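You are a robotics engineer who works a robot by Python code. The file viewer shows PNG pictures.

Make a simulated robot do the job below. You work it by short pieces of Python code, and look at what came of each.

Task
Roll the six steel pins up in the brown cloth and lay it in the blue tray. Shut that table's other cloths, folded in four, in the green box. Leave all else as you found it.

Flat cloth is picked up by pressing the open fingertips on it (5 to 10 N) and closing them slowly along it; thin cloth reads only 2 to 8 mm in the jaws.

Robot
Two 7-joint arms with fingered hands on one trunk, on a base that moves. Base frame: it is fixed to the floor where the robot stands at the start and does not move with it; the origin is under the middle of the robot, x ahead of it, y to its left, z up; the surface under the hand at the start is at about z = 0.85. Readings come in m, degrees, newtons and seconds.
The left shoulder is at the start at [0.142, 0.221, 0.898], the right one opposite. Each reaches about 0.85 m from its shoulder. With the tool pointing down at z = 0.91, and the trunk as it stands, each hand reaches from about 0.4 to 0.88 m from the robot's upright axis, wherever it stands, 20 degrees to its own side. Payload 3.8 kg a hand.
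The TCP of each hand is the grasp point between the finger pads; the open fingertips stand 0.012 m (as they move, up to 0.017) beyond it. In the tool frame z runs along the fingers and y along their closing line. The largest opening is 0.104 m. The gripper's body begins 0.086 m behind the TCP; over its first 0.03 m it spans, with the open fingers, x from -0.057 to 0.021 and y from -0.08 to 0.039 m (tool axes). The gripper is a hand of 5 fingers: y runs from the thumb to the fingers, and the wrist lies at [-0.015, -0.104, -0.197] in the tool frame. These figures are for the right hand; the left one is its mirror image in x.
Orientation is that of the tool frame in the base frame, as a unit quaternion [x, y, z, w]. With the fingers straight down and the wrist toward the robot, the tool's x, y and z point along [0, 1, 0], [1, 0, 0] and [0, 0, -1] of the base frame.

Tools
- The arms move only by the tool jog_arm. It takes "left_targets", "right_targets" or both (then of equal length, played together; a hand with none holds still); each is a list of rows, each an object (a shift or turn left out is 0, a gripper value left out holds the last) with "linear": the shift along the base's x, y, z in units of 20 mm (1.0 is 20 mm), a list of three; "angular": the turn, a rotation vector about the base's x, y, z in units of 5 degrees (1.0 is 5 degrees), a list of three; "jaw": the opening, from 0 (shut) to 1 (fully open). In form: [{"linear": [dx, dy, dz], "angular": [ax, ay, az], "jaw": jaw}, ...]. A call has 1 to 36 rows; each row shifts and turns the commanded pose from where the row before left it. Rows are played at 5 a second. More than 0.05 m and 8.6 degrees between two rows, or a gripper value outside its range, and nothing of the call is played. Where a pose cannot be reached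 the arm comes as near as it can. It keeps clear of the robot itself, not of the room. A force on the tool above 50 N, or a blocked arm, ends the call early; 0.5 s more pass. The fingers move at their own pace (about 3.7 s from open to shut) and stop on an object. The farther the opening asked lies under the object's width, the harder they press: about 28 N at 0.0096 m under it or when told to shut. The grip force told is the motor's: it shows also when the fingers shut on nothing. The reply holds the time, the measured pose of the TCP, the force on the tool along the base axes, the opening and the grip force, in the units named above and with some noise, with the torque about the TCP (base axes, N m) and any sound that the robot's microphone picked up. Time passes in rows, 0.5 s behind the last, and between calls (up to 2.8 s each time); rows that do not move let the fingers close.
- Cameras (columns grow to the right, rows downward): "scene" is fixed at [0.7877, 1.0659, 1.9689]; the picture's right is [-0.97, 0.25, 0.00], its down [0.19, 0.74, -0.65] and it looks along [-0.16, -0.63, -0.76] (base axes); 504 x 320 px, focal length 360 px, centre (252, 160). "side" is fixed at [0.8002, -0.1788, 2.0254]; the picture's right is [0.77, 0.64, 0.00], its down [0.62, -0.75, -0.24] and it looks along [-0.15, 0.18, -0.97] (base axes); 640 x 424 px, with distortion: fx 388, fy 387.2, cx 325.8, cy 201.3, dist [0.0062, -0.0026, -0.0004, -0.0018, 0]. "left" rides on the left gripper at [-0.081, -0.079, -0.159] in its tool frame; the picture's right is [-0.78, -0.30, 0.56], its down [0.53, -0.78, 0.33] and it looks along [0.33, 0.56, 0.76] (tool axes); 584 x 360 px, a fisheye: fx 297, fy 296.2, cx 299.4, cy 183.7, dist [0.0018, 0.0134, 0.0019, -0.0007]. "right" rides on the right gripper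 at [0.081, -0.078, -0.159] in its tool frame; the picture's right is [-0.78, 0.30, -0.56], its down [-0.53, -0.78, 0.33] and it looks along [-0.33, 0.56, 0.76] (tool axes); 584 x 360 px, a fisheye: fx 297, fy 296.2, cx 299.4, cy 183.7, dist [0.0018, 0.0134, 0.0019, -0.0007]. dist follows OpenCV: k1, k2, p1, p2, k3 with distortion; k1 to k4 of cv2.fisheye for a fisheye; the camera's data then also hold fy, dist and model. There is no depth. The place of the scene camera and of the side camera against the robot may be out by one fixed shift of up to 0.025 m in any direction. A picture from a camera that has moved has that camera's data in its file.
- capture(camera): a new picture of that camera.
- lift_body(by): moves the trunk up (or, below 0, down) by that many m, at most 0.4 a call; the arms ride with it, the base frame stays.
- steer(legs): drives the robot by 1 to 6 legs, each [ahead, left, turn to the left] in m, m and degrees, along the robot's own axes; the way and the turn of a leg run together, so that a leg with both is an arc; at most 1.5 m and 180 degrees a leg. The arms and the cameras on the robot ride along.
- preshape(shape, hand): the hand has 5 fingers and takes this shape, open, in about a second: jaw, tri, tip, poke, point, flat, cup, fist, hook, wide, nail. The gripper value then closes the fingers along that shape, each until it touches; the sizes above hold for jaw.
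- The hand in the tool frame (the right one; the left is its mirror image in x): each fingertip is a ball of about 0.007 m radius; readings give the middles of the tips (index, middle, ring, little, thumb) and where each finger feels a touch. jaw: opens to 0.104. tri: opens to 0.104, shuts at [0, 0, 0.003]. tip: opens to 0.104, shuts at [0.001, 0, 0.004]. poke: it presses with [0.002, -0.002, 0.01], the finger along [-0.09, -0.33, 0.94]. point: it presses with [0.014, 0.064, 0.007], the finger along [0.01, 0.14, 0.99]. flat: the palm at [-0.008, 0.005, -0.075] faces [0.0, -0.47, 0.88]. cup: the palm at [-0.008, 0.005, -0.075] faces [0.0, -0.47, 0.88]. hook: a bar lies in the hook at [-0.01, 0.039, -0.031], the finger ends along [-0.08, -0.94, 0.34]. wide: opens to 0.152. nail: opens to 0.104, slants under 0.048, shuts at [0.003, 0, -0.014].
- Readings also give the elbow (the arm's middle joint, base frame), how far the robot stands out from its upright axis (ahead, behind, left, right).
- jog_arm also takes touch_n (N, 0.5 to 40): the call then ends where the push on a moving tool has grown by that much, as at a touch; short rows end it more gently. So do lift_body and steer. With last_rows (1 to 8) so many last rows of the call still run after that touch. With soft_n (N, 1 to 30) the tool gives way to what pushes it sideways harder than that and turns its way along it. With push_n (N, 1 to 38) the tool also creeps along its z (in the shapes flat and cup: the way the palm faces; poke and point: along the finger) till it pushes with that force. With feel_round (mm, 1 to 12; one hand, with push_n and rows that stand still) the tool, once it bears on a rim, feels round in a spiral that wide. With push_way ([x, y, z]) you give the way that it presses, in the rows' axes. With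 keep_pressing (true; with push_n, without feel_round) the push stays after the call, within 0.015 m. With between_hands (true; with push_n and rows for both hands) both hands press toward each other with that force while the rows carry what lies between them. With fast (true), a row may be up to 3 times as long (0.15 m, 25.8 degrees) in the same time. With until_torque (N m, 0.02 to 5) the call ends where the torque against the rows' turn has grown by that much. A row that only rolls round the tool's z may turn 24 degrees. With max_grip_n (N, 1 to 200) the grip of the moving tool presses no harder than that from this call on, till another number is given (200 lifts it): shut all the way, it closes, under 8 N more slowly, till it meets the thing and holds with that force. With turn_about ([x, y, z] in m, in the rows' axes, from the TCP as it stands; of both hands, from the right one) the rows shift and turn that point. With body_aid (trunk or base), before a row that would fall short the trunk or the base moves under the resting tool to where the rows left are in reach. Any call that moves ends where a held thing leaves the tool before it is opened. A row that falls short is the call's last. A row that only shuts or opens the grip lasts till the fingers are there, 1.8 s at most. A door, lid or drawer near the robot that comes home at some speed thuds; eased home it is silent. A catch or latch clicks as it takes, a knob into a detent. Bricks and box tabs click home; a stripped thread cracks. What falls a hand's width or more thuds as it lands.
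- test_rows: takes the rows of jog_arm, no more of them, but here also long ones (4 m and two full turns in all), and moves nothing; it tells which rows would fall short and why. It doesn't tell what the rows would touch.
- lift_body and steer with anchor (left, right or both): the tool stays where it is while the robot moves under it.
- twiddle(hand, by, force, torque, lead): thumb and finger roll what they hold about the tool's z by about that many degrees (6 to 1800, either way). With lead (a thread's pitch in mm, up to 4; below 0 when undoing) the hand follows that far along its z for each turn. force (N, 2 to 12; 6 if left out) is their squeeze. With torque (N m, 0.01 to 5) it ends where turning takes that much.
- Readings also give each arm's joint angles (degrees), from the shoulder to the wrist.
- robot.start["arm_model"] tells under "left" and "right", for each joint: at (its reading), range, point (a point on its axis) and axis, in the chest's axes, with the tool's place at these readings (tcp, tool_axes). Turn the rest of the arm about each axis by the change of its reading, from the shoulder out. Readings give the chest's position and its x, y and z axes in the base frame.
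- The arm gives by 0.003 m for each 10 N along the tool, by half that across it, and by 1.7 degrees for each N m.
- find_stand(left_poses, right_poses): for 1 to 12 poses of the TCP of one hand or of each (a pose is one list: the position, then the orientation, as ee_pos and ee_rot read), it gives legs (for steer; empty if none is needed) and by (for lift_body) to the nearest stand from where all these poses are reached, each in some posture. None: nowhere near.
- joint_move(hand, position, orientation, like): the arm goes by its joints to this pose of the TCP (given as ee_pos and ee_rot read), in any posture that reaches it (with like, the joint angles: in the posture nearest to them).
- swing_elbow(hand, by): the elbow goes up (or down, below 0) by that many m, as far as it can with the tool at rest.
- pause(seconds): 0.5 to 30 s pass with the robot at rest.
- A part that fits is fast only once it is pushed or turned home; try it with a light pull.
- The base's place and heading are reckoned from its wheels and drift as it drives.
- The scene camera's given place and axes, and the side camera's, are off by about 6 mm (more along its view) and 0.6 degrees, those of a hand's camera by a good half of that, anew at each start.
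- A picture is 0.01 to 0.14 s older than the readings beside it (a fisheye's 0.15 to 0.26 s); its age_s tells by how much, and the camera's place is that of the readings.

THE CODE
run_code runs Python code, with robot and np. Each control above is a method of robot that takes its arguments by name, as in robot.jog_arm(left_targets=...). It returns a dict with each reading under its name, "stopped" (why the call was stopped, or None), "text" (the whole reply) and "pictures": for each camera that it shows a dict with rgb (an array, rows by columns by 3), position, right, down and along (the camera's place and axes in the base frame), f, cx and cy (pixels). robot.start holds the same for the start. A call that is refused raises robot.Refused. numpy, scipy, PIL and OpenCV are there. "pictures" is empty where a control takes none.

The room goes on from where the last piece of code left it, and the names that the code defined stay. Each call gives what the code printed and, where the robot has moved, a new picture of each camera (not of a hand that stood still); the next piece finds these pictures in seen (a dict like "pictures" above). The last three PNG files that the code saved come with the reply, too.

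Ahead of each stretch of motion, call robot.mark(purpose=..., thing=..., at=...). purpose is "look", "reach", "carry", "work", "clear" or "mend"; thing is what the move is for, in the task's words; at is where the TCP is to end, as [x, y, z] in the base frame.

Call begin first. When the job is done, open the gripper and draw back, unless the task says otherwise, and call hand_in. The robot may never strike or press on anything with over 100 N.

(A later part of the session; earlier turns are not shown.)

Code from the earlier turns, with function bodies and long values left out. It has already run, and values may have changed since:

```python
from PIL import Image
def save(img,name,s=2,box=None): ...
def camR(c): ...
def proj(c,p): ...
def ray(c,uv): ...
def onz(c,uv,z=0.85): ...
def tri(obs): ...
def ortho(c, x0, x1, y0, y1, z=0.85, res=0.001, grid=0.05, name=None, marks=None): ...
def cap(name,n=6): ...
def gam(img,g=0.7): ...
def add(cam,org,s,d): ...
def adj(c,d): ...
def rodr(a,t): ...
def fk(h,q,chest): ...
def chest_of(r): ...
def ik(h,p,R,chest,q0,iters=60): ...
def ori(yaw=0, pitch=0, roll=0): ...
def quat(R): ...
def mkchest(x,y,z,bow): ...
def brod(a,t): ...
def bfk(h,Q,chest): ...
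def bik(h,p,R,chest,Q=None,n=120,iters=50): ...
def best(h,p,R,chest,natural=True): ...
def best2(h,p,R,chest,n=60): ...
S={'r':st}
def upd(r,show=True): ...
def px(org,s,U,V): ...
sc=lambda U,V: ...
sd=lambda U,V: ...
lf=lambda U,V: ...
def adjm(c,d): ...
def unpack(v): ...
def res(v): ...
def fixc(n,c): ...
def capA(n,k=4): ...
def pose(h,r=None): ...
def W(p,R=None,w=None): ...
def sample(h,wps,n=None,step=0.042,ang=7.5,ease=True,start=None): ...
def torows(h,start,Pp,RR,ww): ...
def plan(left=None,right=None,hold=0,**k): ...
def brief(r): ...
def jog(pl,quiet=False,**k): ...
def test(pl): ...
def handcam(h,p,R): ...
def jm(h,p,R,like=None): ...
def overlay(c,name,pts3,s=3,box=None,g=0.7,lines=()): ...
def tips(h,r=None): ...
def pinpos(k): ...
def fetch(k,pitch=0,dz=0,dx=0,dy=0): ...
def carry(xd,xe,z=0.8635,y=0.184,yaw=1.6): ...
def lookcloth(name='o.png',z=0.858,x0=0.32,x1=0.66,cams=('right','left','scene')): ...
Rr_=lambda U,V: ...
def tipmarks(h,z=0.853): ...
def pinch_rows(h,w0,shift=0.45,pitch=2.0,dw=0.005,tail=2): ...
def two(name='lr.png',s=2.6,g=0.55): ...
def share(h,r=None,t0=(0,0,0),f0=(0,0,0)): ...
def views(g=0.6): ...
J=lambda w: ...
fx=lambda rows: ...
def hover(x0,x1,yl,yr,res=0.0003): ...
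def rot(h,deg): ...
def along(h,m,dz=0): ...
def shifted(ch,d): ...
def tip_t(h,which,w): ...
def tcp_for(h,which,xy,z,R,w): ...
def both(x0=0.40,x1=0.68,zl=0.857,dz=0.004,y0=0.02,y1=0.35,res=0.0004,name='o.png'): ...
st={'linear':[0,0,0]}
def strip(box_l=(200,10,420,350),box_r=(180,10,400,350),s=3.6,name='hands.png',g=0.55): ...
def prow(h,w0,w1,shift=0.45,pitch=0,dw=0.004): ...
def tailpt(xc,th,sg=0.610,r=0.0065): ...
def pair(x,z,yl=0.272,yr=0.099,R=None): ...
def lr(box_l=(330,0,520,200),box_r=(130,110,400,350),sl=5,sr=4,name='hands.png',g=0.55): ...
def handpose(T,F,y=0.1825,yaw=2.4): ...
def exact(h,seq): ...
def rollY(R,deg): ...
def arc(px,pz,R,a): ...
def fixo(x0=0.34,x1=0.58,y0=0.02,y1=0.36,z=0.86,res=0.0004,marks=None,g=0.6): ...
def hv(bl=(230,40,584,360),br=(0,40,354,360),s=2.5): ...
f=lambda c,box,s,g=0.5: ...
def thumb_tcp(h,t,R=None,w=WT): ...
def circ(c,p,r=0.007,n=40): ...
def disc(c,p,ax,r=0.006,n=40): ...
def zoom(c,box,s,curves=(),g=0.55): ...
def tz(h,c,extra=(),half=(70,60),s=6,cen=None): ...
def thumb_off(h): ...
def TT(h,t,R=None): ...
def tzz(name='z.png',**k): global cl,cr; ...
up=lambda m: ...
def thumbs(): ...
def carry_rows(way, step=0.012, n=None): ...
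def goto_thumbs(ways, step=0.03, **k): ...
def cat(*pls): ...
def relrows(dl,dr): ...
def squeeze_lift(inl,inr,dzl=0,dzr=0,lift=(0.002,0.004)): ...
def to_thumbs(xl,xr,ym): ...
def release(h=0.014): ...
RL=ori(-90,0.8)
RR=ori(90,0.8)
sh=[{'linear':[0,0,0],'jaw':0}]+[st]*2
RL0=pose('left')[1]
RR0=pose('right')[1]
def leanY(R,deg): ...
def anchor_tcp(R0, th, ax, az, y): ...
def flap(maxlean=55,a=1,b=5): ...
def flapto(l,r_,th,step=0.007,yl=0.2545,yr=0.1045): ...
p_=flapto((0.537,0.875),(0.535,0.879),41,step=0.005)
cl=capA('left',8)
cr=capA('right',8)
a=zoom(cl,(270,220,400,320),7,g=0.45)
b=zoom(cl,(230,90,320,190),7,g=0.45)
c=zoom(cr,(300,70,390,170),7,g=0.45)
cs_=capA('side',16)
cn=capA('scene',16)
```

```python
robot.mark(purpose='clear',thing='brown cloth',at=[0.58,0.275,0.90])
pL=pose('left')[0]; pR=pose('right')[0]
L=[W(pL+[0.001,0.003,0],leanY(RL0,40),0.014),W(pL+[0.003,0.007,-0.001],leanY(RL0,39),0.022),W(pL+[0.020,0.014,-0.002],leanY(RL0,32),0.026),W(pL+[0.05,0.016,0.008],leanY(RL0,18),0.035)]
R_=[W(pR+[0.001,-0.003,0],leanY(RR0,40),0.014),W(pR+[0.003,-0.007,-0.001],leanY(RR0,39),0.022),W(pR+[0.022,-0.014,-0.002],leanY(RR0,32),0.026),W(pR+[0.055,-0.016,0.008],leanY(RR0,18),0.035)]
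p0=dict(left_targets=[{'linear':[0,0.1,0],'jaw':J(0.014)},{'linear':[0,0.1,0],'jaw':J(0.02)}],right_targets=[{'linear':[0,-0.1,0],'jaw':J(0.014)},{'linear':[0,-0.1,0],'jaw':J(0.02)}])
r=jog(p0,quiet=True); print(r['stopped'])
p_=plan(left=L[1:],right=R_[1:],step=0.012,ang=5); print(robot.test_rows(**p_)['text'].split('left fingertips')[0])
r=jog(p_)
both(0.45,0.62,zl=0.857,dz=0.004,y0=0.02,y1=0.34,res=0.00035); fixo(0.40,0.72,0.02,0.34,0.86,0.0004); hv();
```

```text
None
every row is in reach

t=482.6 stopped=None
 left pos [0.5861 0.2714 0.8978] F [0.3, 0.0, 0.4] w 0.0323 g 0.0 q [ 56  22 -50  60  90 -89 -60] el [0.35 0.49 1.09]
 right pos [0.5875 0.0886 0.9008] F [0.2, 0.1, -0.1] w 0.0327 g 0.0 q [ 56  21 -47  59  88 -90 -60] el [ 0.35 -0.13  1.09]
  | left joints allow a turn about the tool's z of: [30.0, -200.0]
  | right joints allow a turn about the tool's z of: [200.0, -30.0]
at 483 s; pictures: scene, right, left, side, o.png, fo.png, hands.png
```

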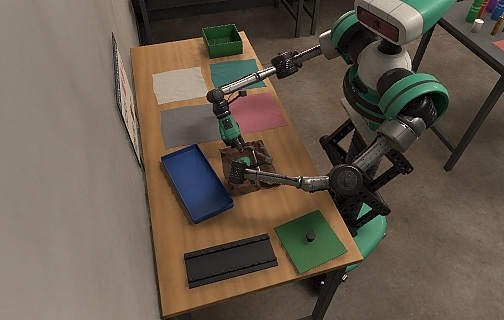

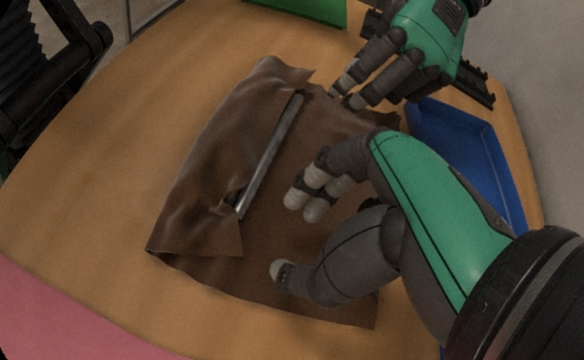

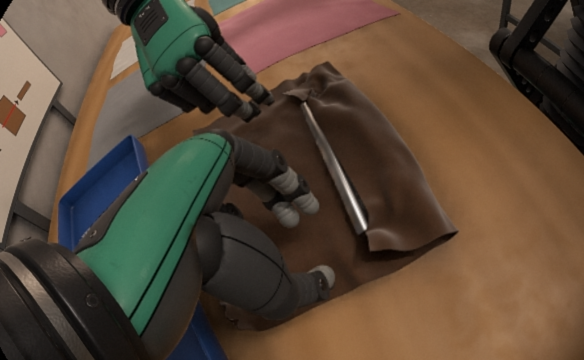

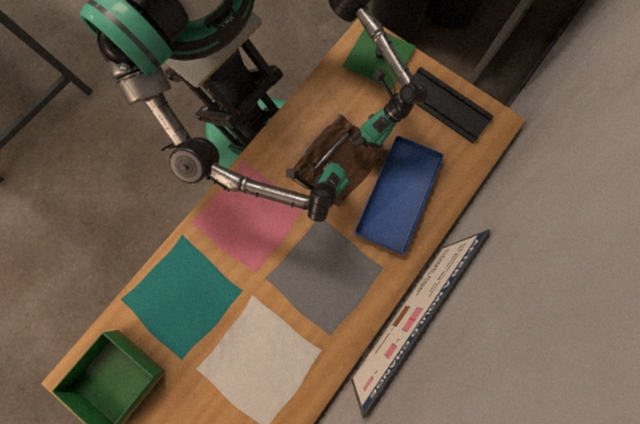

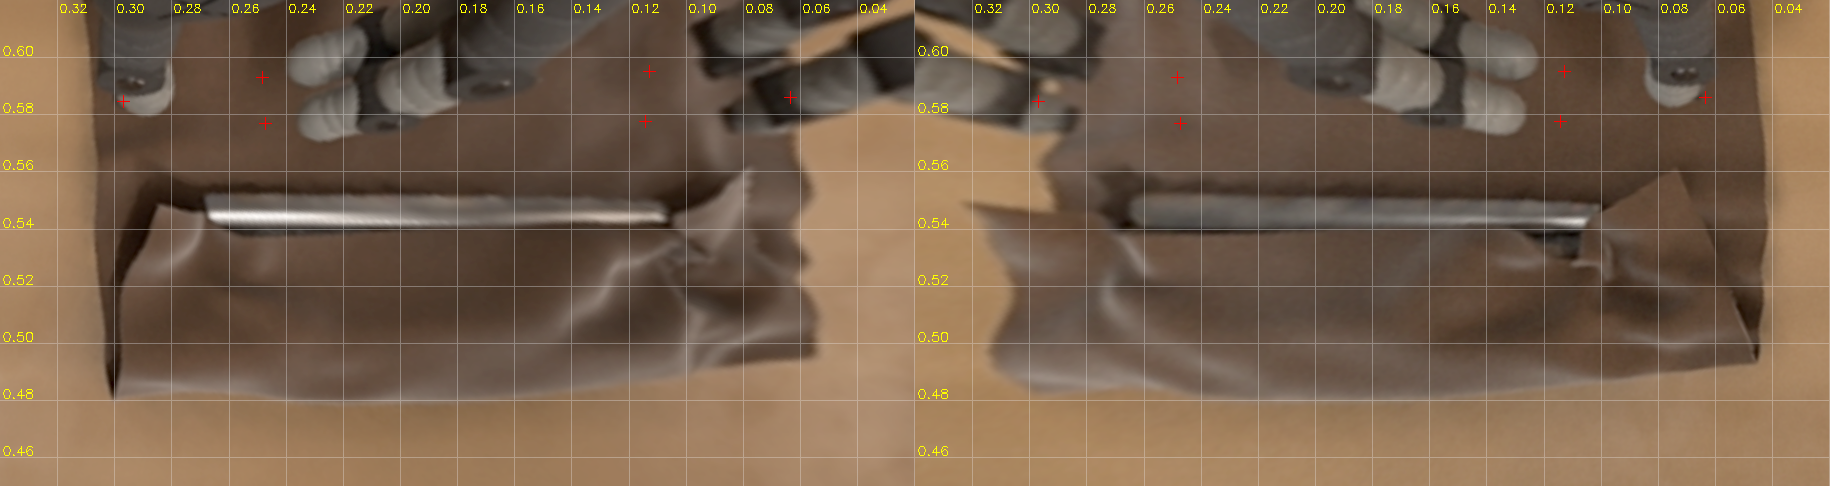

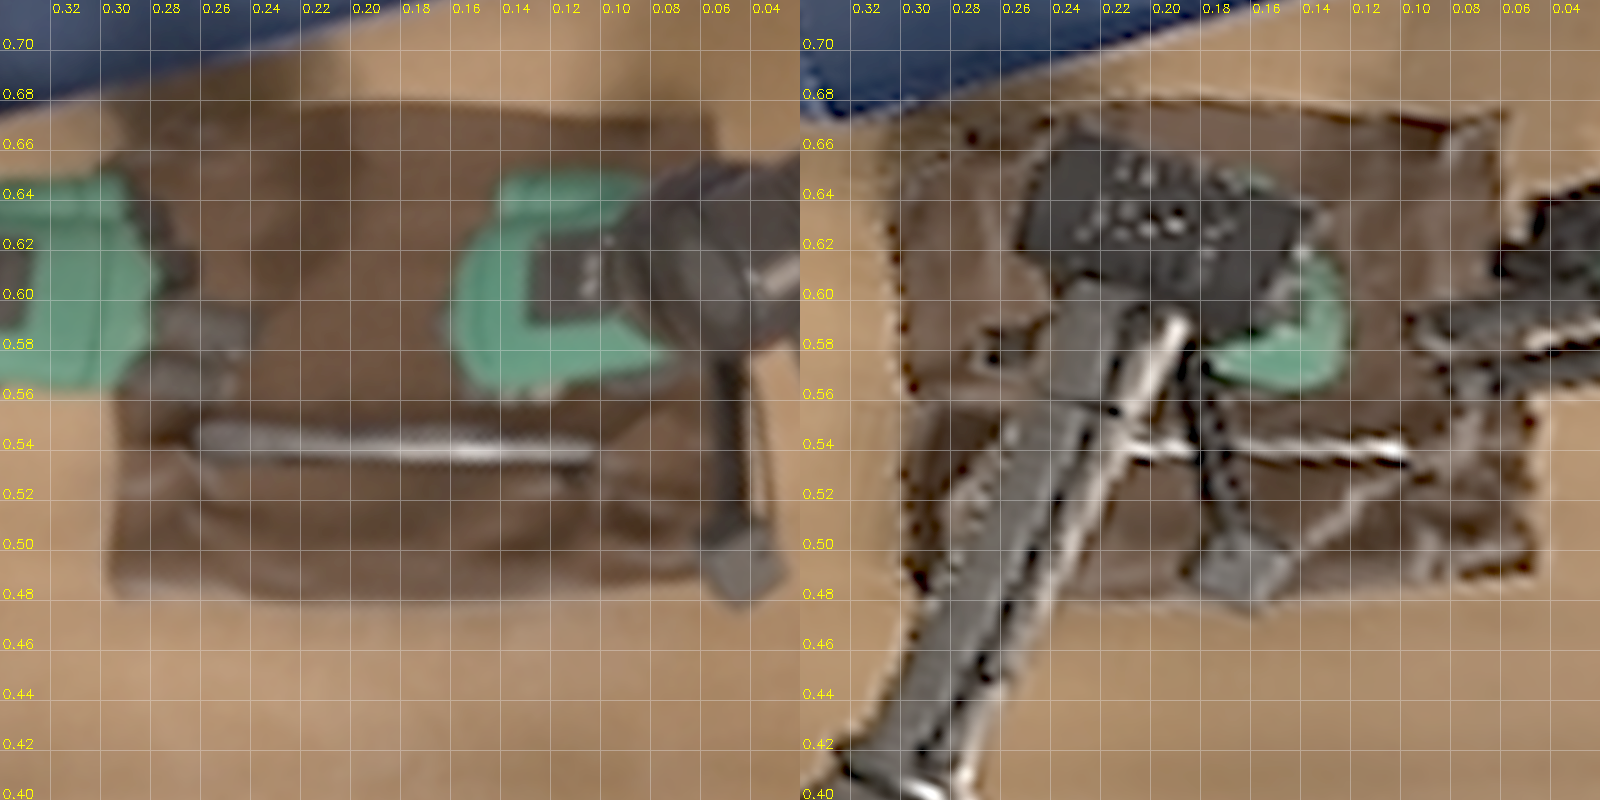

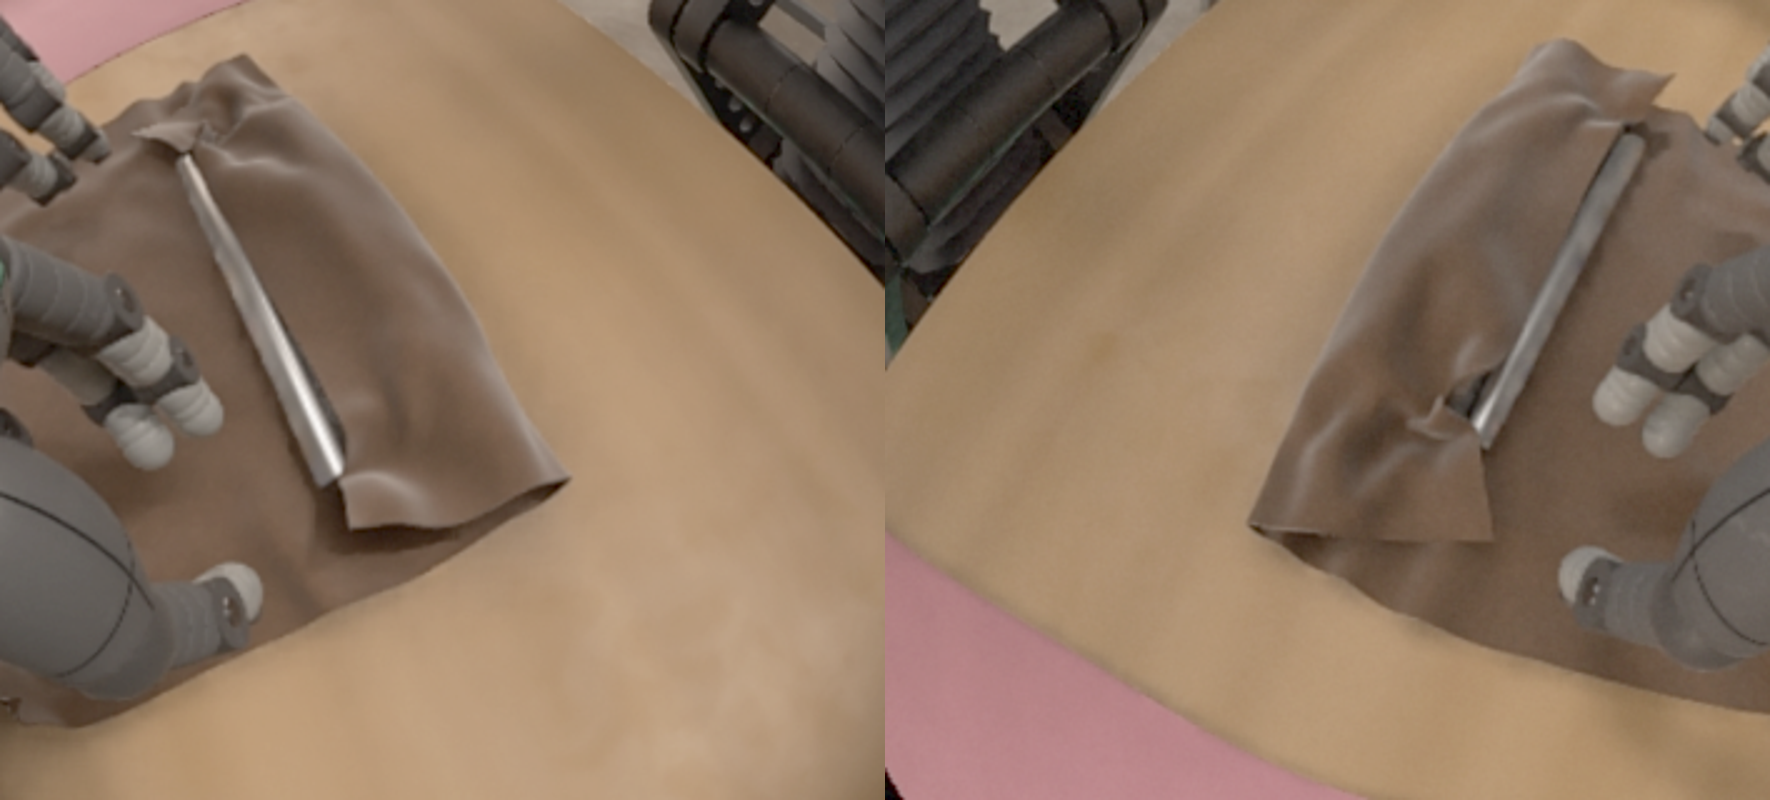

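```python
robot.mark(purpose='reach',thing='brown cloth (far corners)',at=[0.655,0.266,0.89])
p_=plan(left=[W([0.650,0.266,0.892],RL,0.04)],right=[W([0.655,0.098,0.893],RR,0.04)],step=0.025); print(robot.test_rows(**p_)['text'].split('left fingertips')[0])
r=jog(p_)
print(tips('left')[[0,1,4]],tips('right')[[0,1,4]])
both(0.47,0.72,zl=0.851,dz=0.004,y0=0.02,y1=0.34,res=0.00035); fixo(0.56,0.72,0.02,0.34,0.853,0.0004); hv((170,100,584,360),(0,100,414,360),2.2);
```

```text
every row is in reach

t=484.1 stopped=None
 left pos [0.6499 0.2655 0.8919] F [0.5, 0.0, 0.7] w 0.0376 g 0.0 q [ 57  21 -48  58  84 -77 -70] el [0.36 0.49 1.1 ]
 right pos [0.6559 0.0982 0.893 ] F [0.5, -0.1, 0.0] w 0.0381 g 0.0 q [ 58  19 -49  55  83 -77 -71] el [ 0.36 -0.12  1.1 ]
  | left joints allow a turn about the tool's z of: [30.0, -200.0]
  | right joints allow a turn about the tool's z of: [190.0, -20.0]
[[0.642  0.2382 0.8886]
 [0.6579 0.2386 0.8879]
 [0.6501 0.2933 0.8884]] [[0.6475 0.1259 0.889 ]
 [0.6643 0.1247 0.8899]
 [0.6566 0.07   0.89  ]]
at 484 s; pictures: scene, right, left, side, o.png, fo.png, hands.png
```

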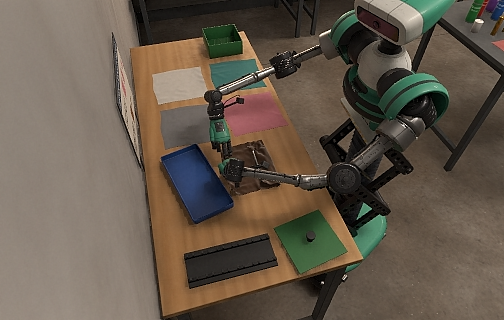

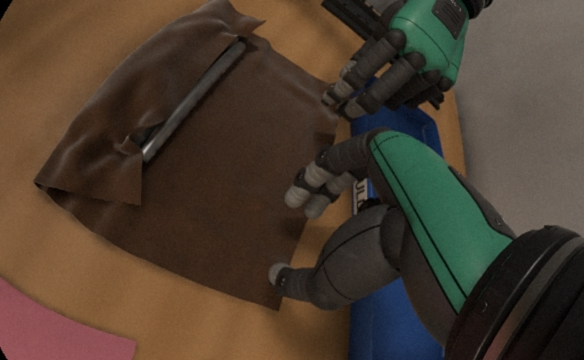

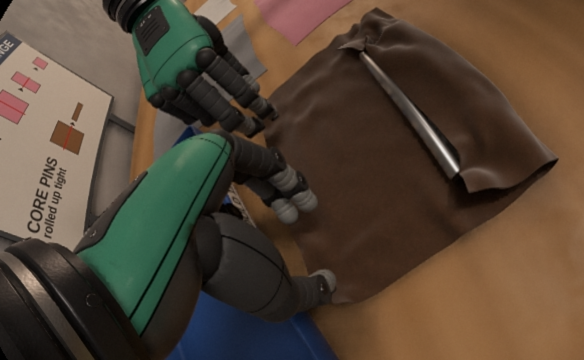

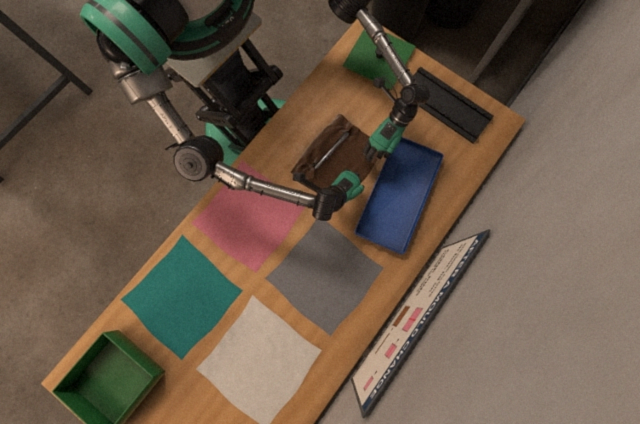

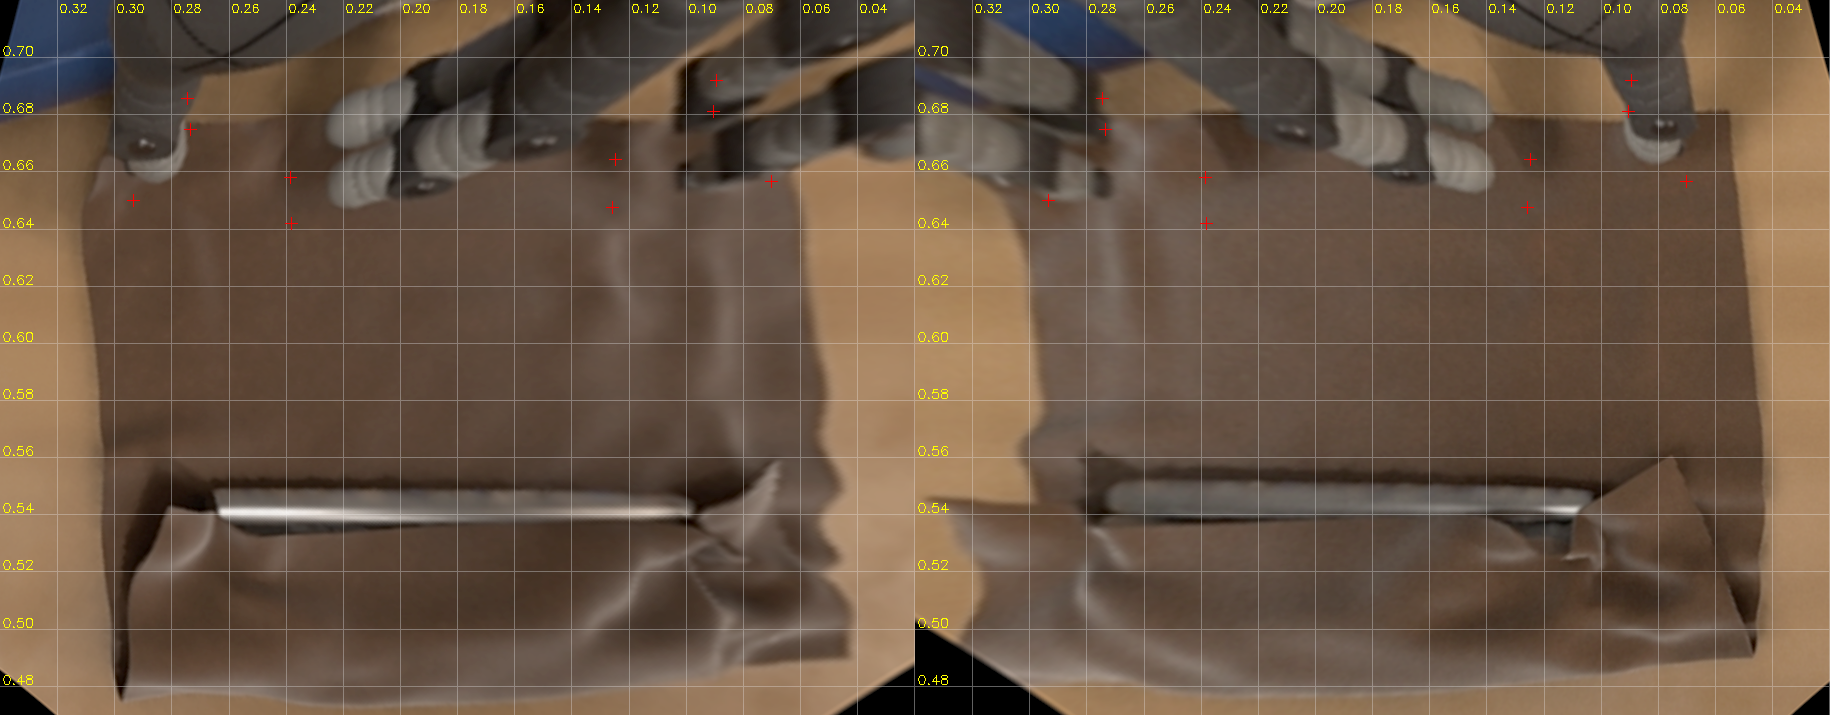

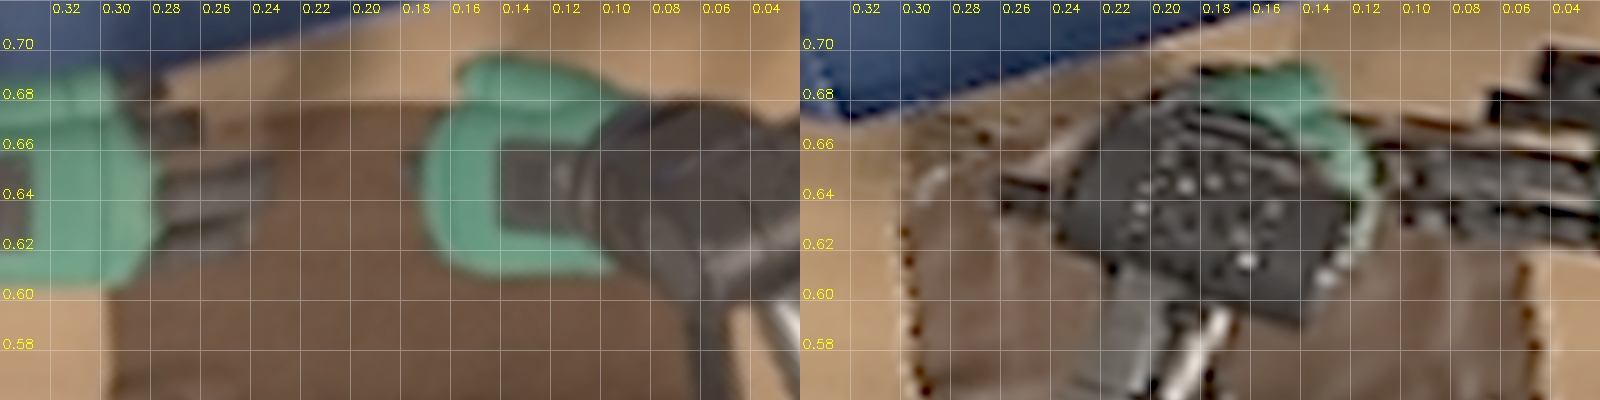

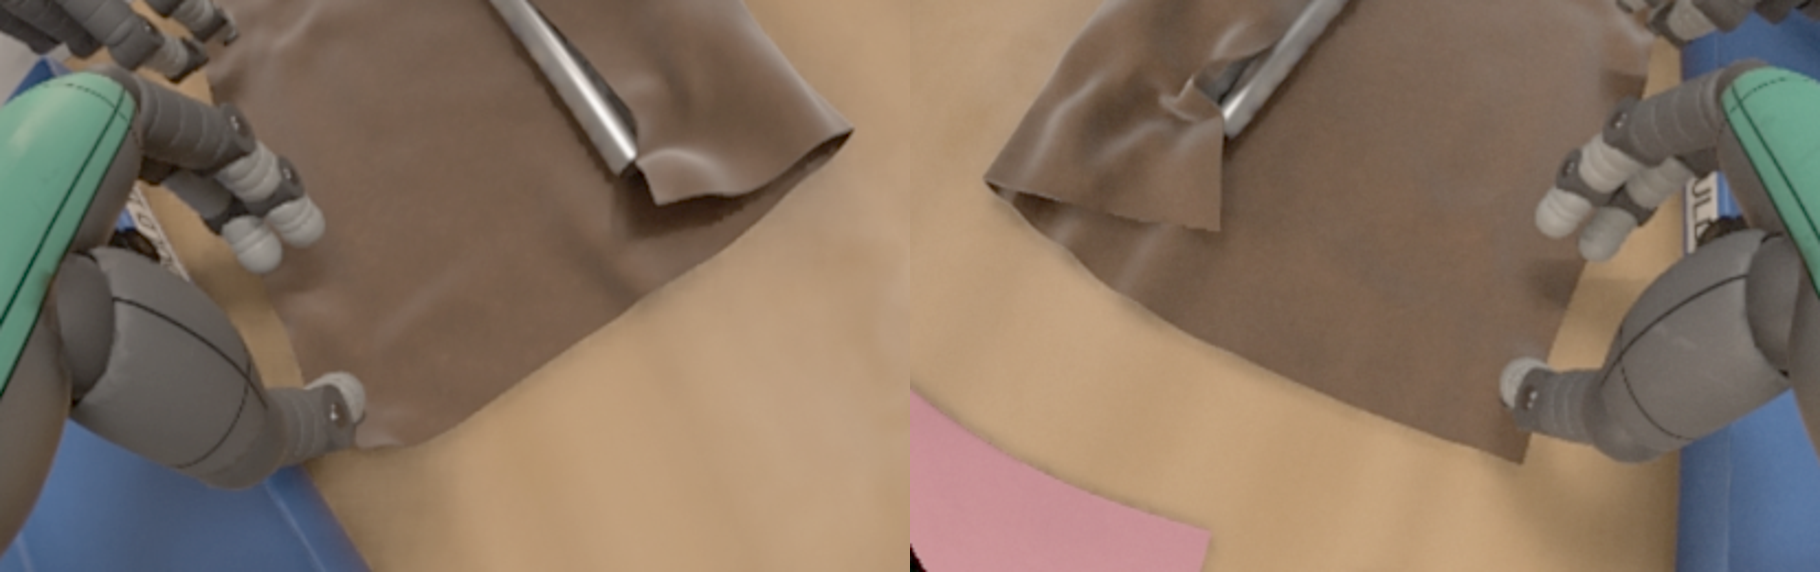

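```python
p_=plan(left=[W([0.657,0.272,0.872]),W([0.657,0.272,0.8635])],right=[W([0.660,0.090,0.875]),W([0.660,0.090,0.8665])],step=0.010)
Z={h:(np.array(S['r'][h+'_ft_torque']),np.array(S['r'][h+'_force'])) for h in ('left','right')}
r=jog(p_,touch_n=4,quiet=True); print(r['stopped'],pose('left')[0],pose('right')[0],r['left_force'],r['right_force'])
r=jog(dict(left_targets=[st]*3,right_targets=[st]*3),push_n=9,quiet=True)
def shr(h):
    r=S['r']; p,R=pose(h); Ft=(np.array(r[h+'_force'])-Z[h][1])@R; Tt=(np.array(r[h+'_ft_torque'])-Z[h][0])@R
    y=(Tt[0]+0.011*Ft[1])/Ft[2]; tp=np.array(r[h+'_fingertips']); yt=tp[4,1]; yf=tp[:2,1].mean()
    s_=(yf-y)/(yf-yt); print(h,p,np.round(r[h+'_force'],1),'thumb share %.2f'%s_); return s_
shl,shr_=shr('left'),shr('right')
hv((170,100,480,360),(104,100,414,360),3);
```

```text
None [0.6565 0.2716 0.8628] [0.6596 0.0893 0.8665] [0.3, 0.1, 0.3] [0.2, 0.0, 0.6]
left [0.6561 0.2722 0.8599] [0.1 0.9 9.4] thumb share 1.08
right [0.6592 0.0898 0.8657] [ 0.5 -0.3  6.9] thumb share 0.94
at 487 s; pictures: scene, right, left, side, hands.png
```

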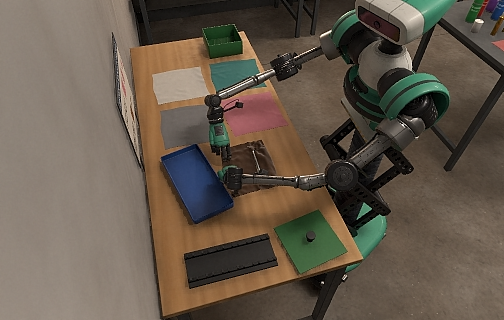

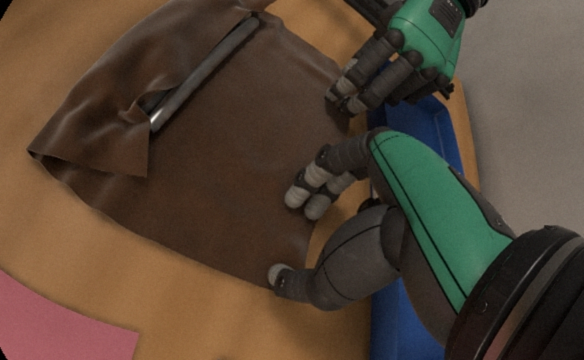

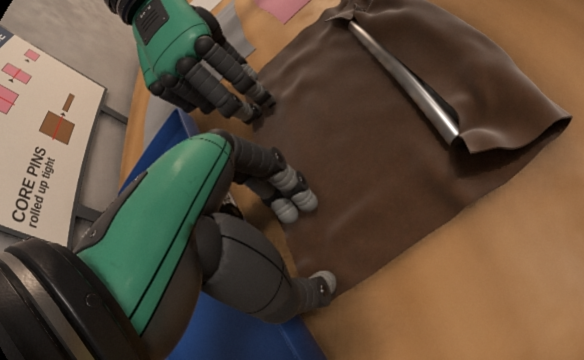

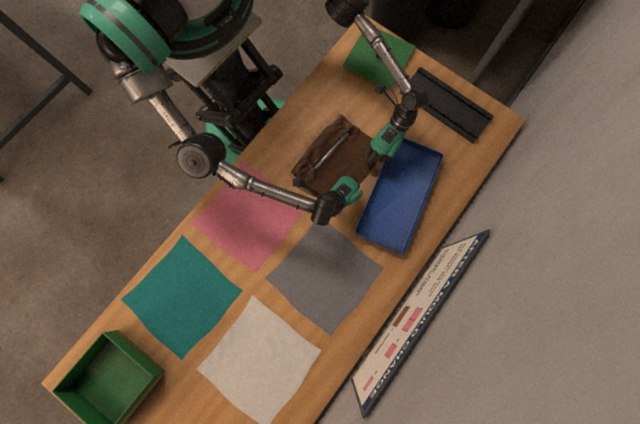

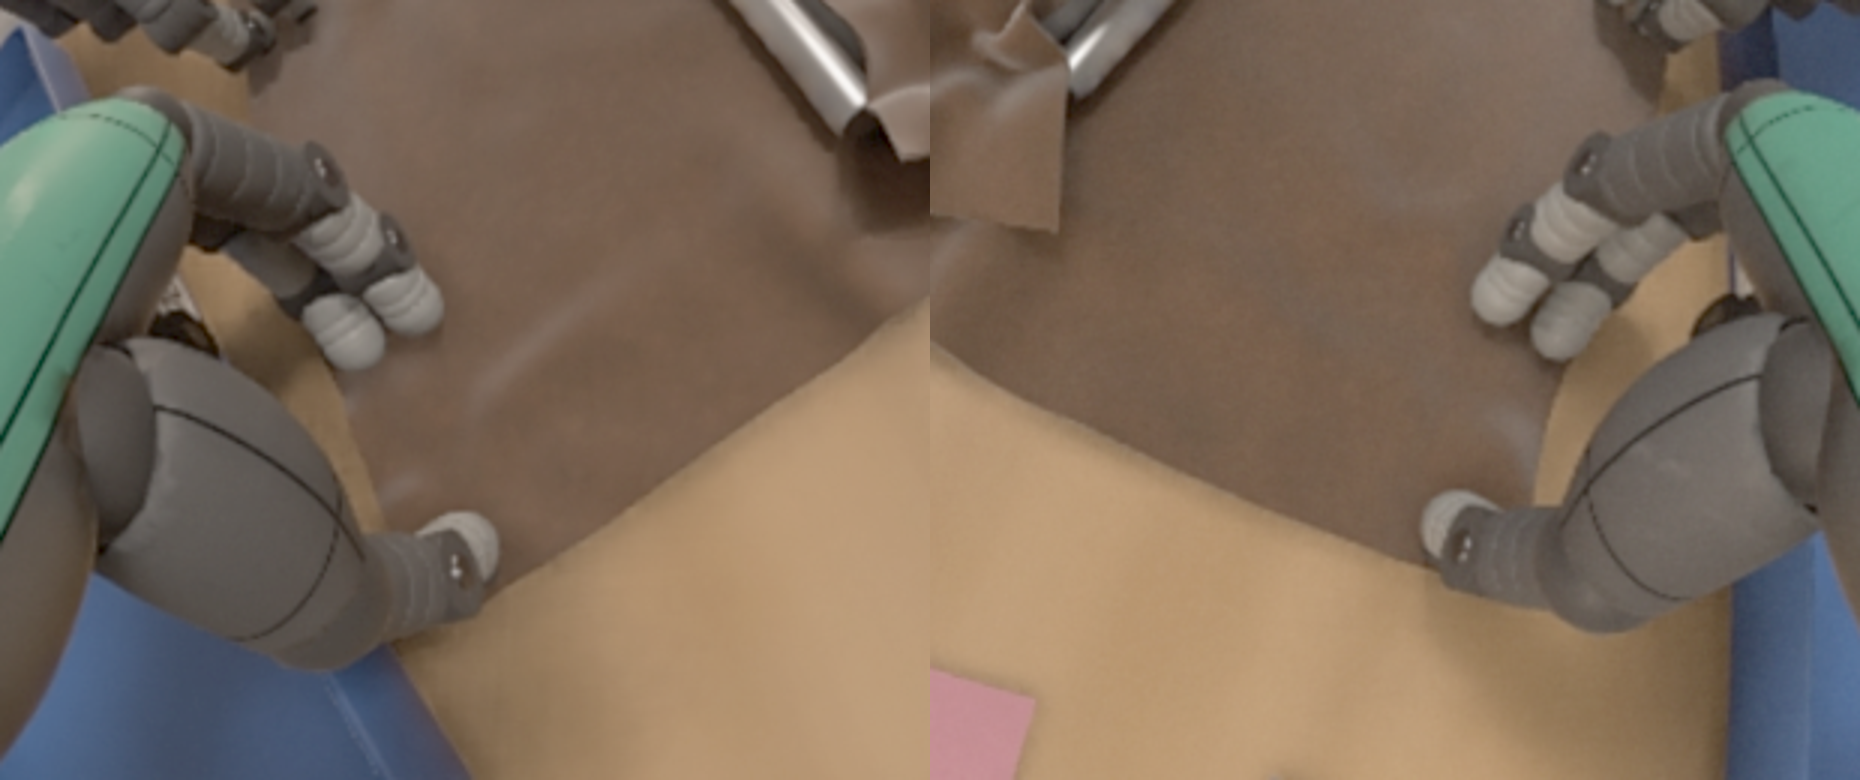

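```python
robot.mark(purpose='work',thing='brown cloth (pinch its far corners)',at=[0.657,0.26,0.860])
r=jog(dict(left_targets=prow('left',0.04,0.016,pitch=-0.9),right_targets=prow('right',0.04,0.016,pitch=-0.7)),push_n=9,quiet=True)
hv((170,100,480,360),(104,100,414,360),3); Image.open('hands.png').save('h0.png')
r=jog(dict(left_targets=sh,right_targets=sh),push_n=5,max_grip_n=15)
d=[[0,0,0.004],[-0.001,0,0.006],[-0.002,0,0.008]]
r=jog(relrows(d,d))
hv((170,100,480,360),(104,100,414,360),3);
```

```text
t=490.4 stopped=None
 left pos [0.6562 0.2597 0.8583] F [0.0, -2.5, 5.6] w 0.0050 g 15.4 q [ 57  17 -49  50  82 -74 -75] el [0.36 0.47 1.09]
 right pos [0.6594 0.1028 0.8651] F [1.3, 3.4, 5.0] w 0.0079 g 15.1 q [ 58  16 -49  49  82 -75 -75] el [ 0.36 -0.1   1.1 ]
  | left_mean force: [0.75, -2.89, 5.7]
  | right_mean force: [0.69, 3.5, 5.94]
  | left joints allow a turn about the tool's z of: [20.0, -180.0]
  | right joints allow a turn about the tool's z of: [180.0, -10.0]
t=491.6 stopped=None
 left pos [0.6529 0.2619 0.8719] F [0.5, -0.1, 0.1] w 0.0033 g 15.1 q [ 56  19 -49  54  82 -76 -72] el [0.36 0.47 1.1 ]
 right pos [0.6564 0.1005 0.879 ] F [0.6, 0.0, -0.4] w 0.0070 g 14.6 q [ 58  18 -49  53  82 -76 -72] el [ 0.36 -0.11  1.1 ]
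  | left joints allow a turn about the tool's z of: [20.0, -190.0]
  | right joints allow a turn about the tool's z of: [190.0, -20.0]
at 492 s; pictures: scene, right, left, side, h0.png, hands.png
```

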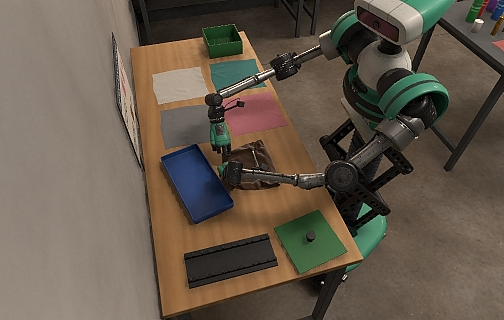

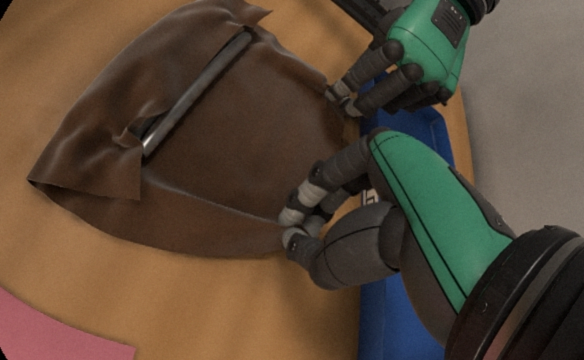

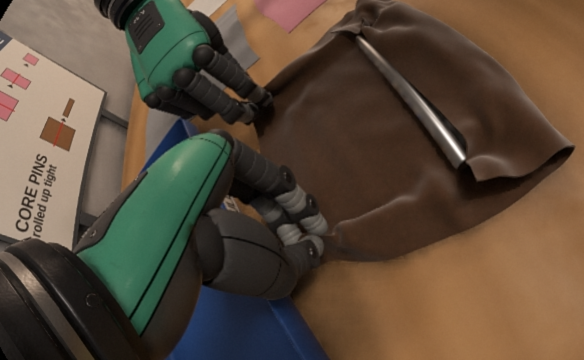

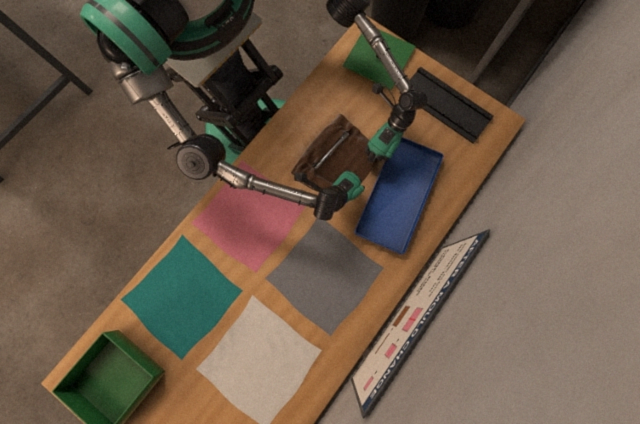

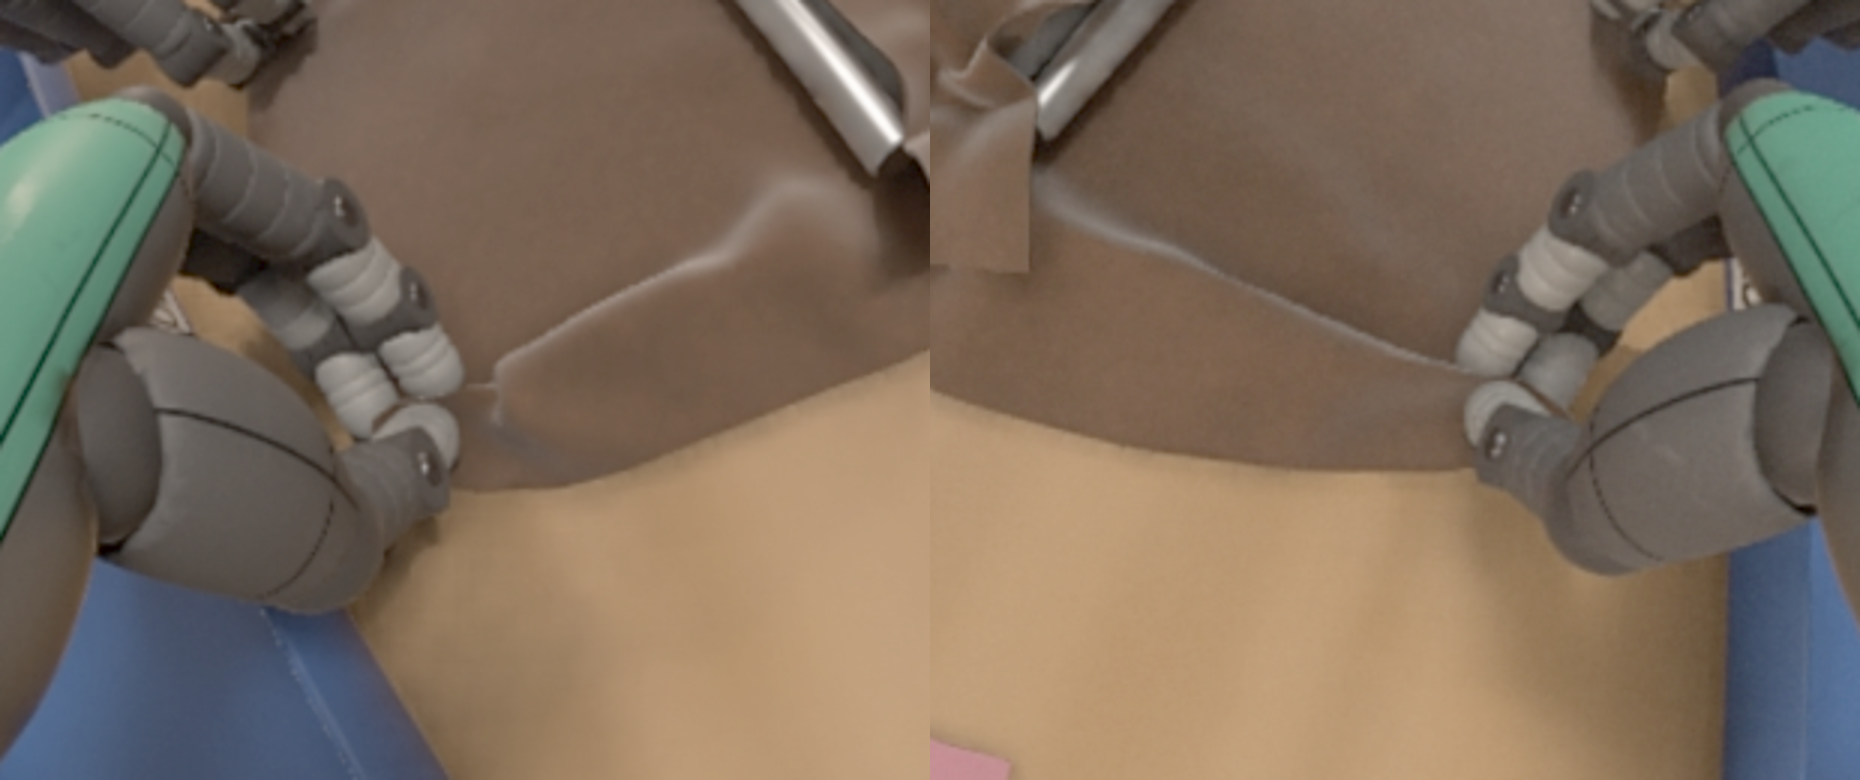

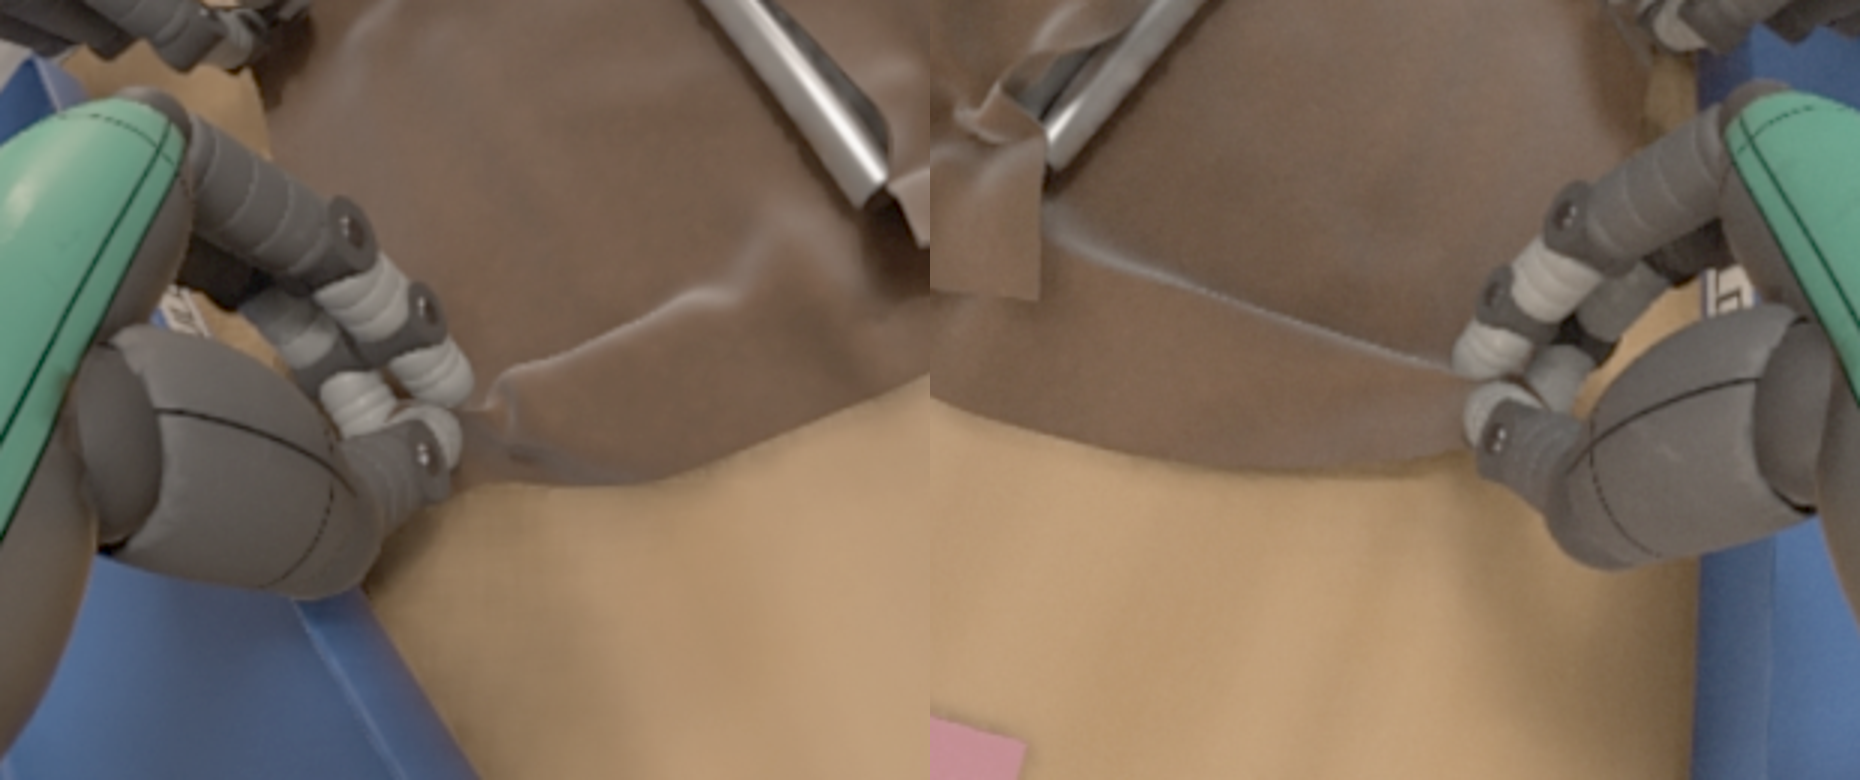

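```python
robot.mark(purpose='work',thing='brown cloth (wrap its long end back over the pins)',at=[0.45,0.26,0.88])
RL1=pose('left')[1]; RR1=pose('right')[1]
def tail(pts,step=0.016,yl=0.2612,yr=0.1012,ang=5):
    L=[W([x,yl,z],leanY(RL1,t)) for x,z,t in pts]; R_=[W([x+0.001,yr,z+0.006],leanY(RR1,t)) for x,z,t in pts]
    return plan(left=L,right=R_,step=step,ang=ang)
p_=tail([(0.635,0.905,-3),(0.598,0.936,-8),(0.556,0.948,-12)]); print(robot.test_rows(**p_)['text'].split('left fingertips')[0])
r=jog(p_)
r=robot.pause(seconds=0.5); S['r']=r; print(r['left_force'],r['right_force'])
both(0.45,0.60,zl=0.857,dz=0.004,y0=0.02,y1=0.34,res=0.00035); fixo(0.44,0.60,0.02,0.34,0.86,0.0004); hv((200,60,520,360),(64,60,384,360),2.8);
```

```text
every row is in reach

t=494.0 stopped=None
 left pos [0.5565 0.2605 0.9482] F [0.1, -0.1, 0.8] w 0.0033 g 14.6 q [ 42  40 -45 105  75 -71 -50] el [0.28 0.58 1.08]
 right pos [0.5569 0.1006 0.9544] F [0.6, 0.2, 0.3] w 0.0046 g 14.7 q [ 44  40 -45 104  75 -72 -49] el [ 0.29 -0.21  1.08]
  | left joints allow a turn about the tool's z of: [150.0, -160.0]
  | right joints allow a turn about the tool's z of: [160.0, -150.0]
[0.3, 0.2, 0.6] [0.5, 0.1, 0.4]
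at 496 s; pictures: scene, right, left, side, o.png, fo.png, hands.png
```

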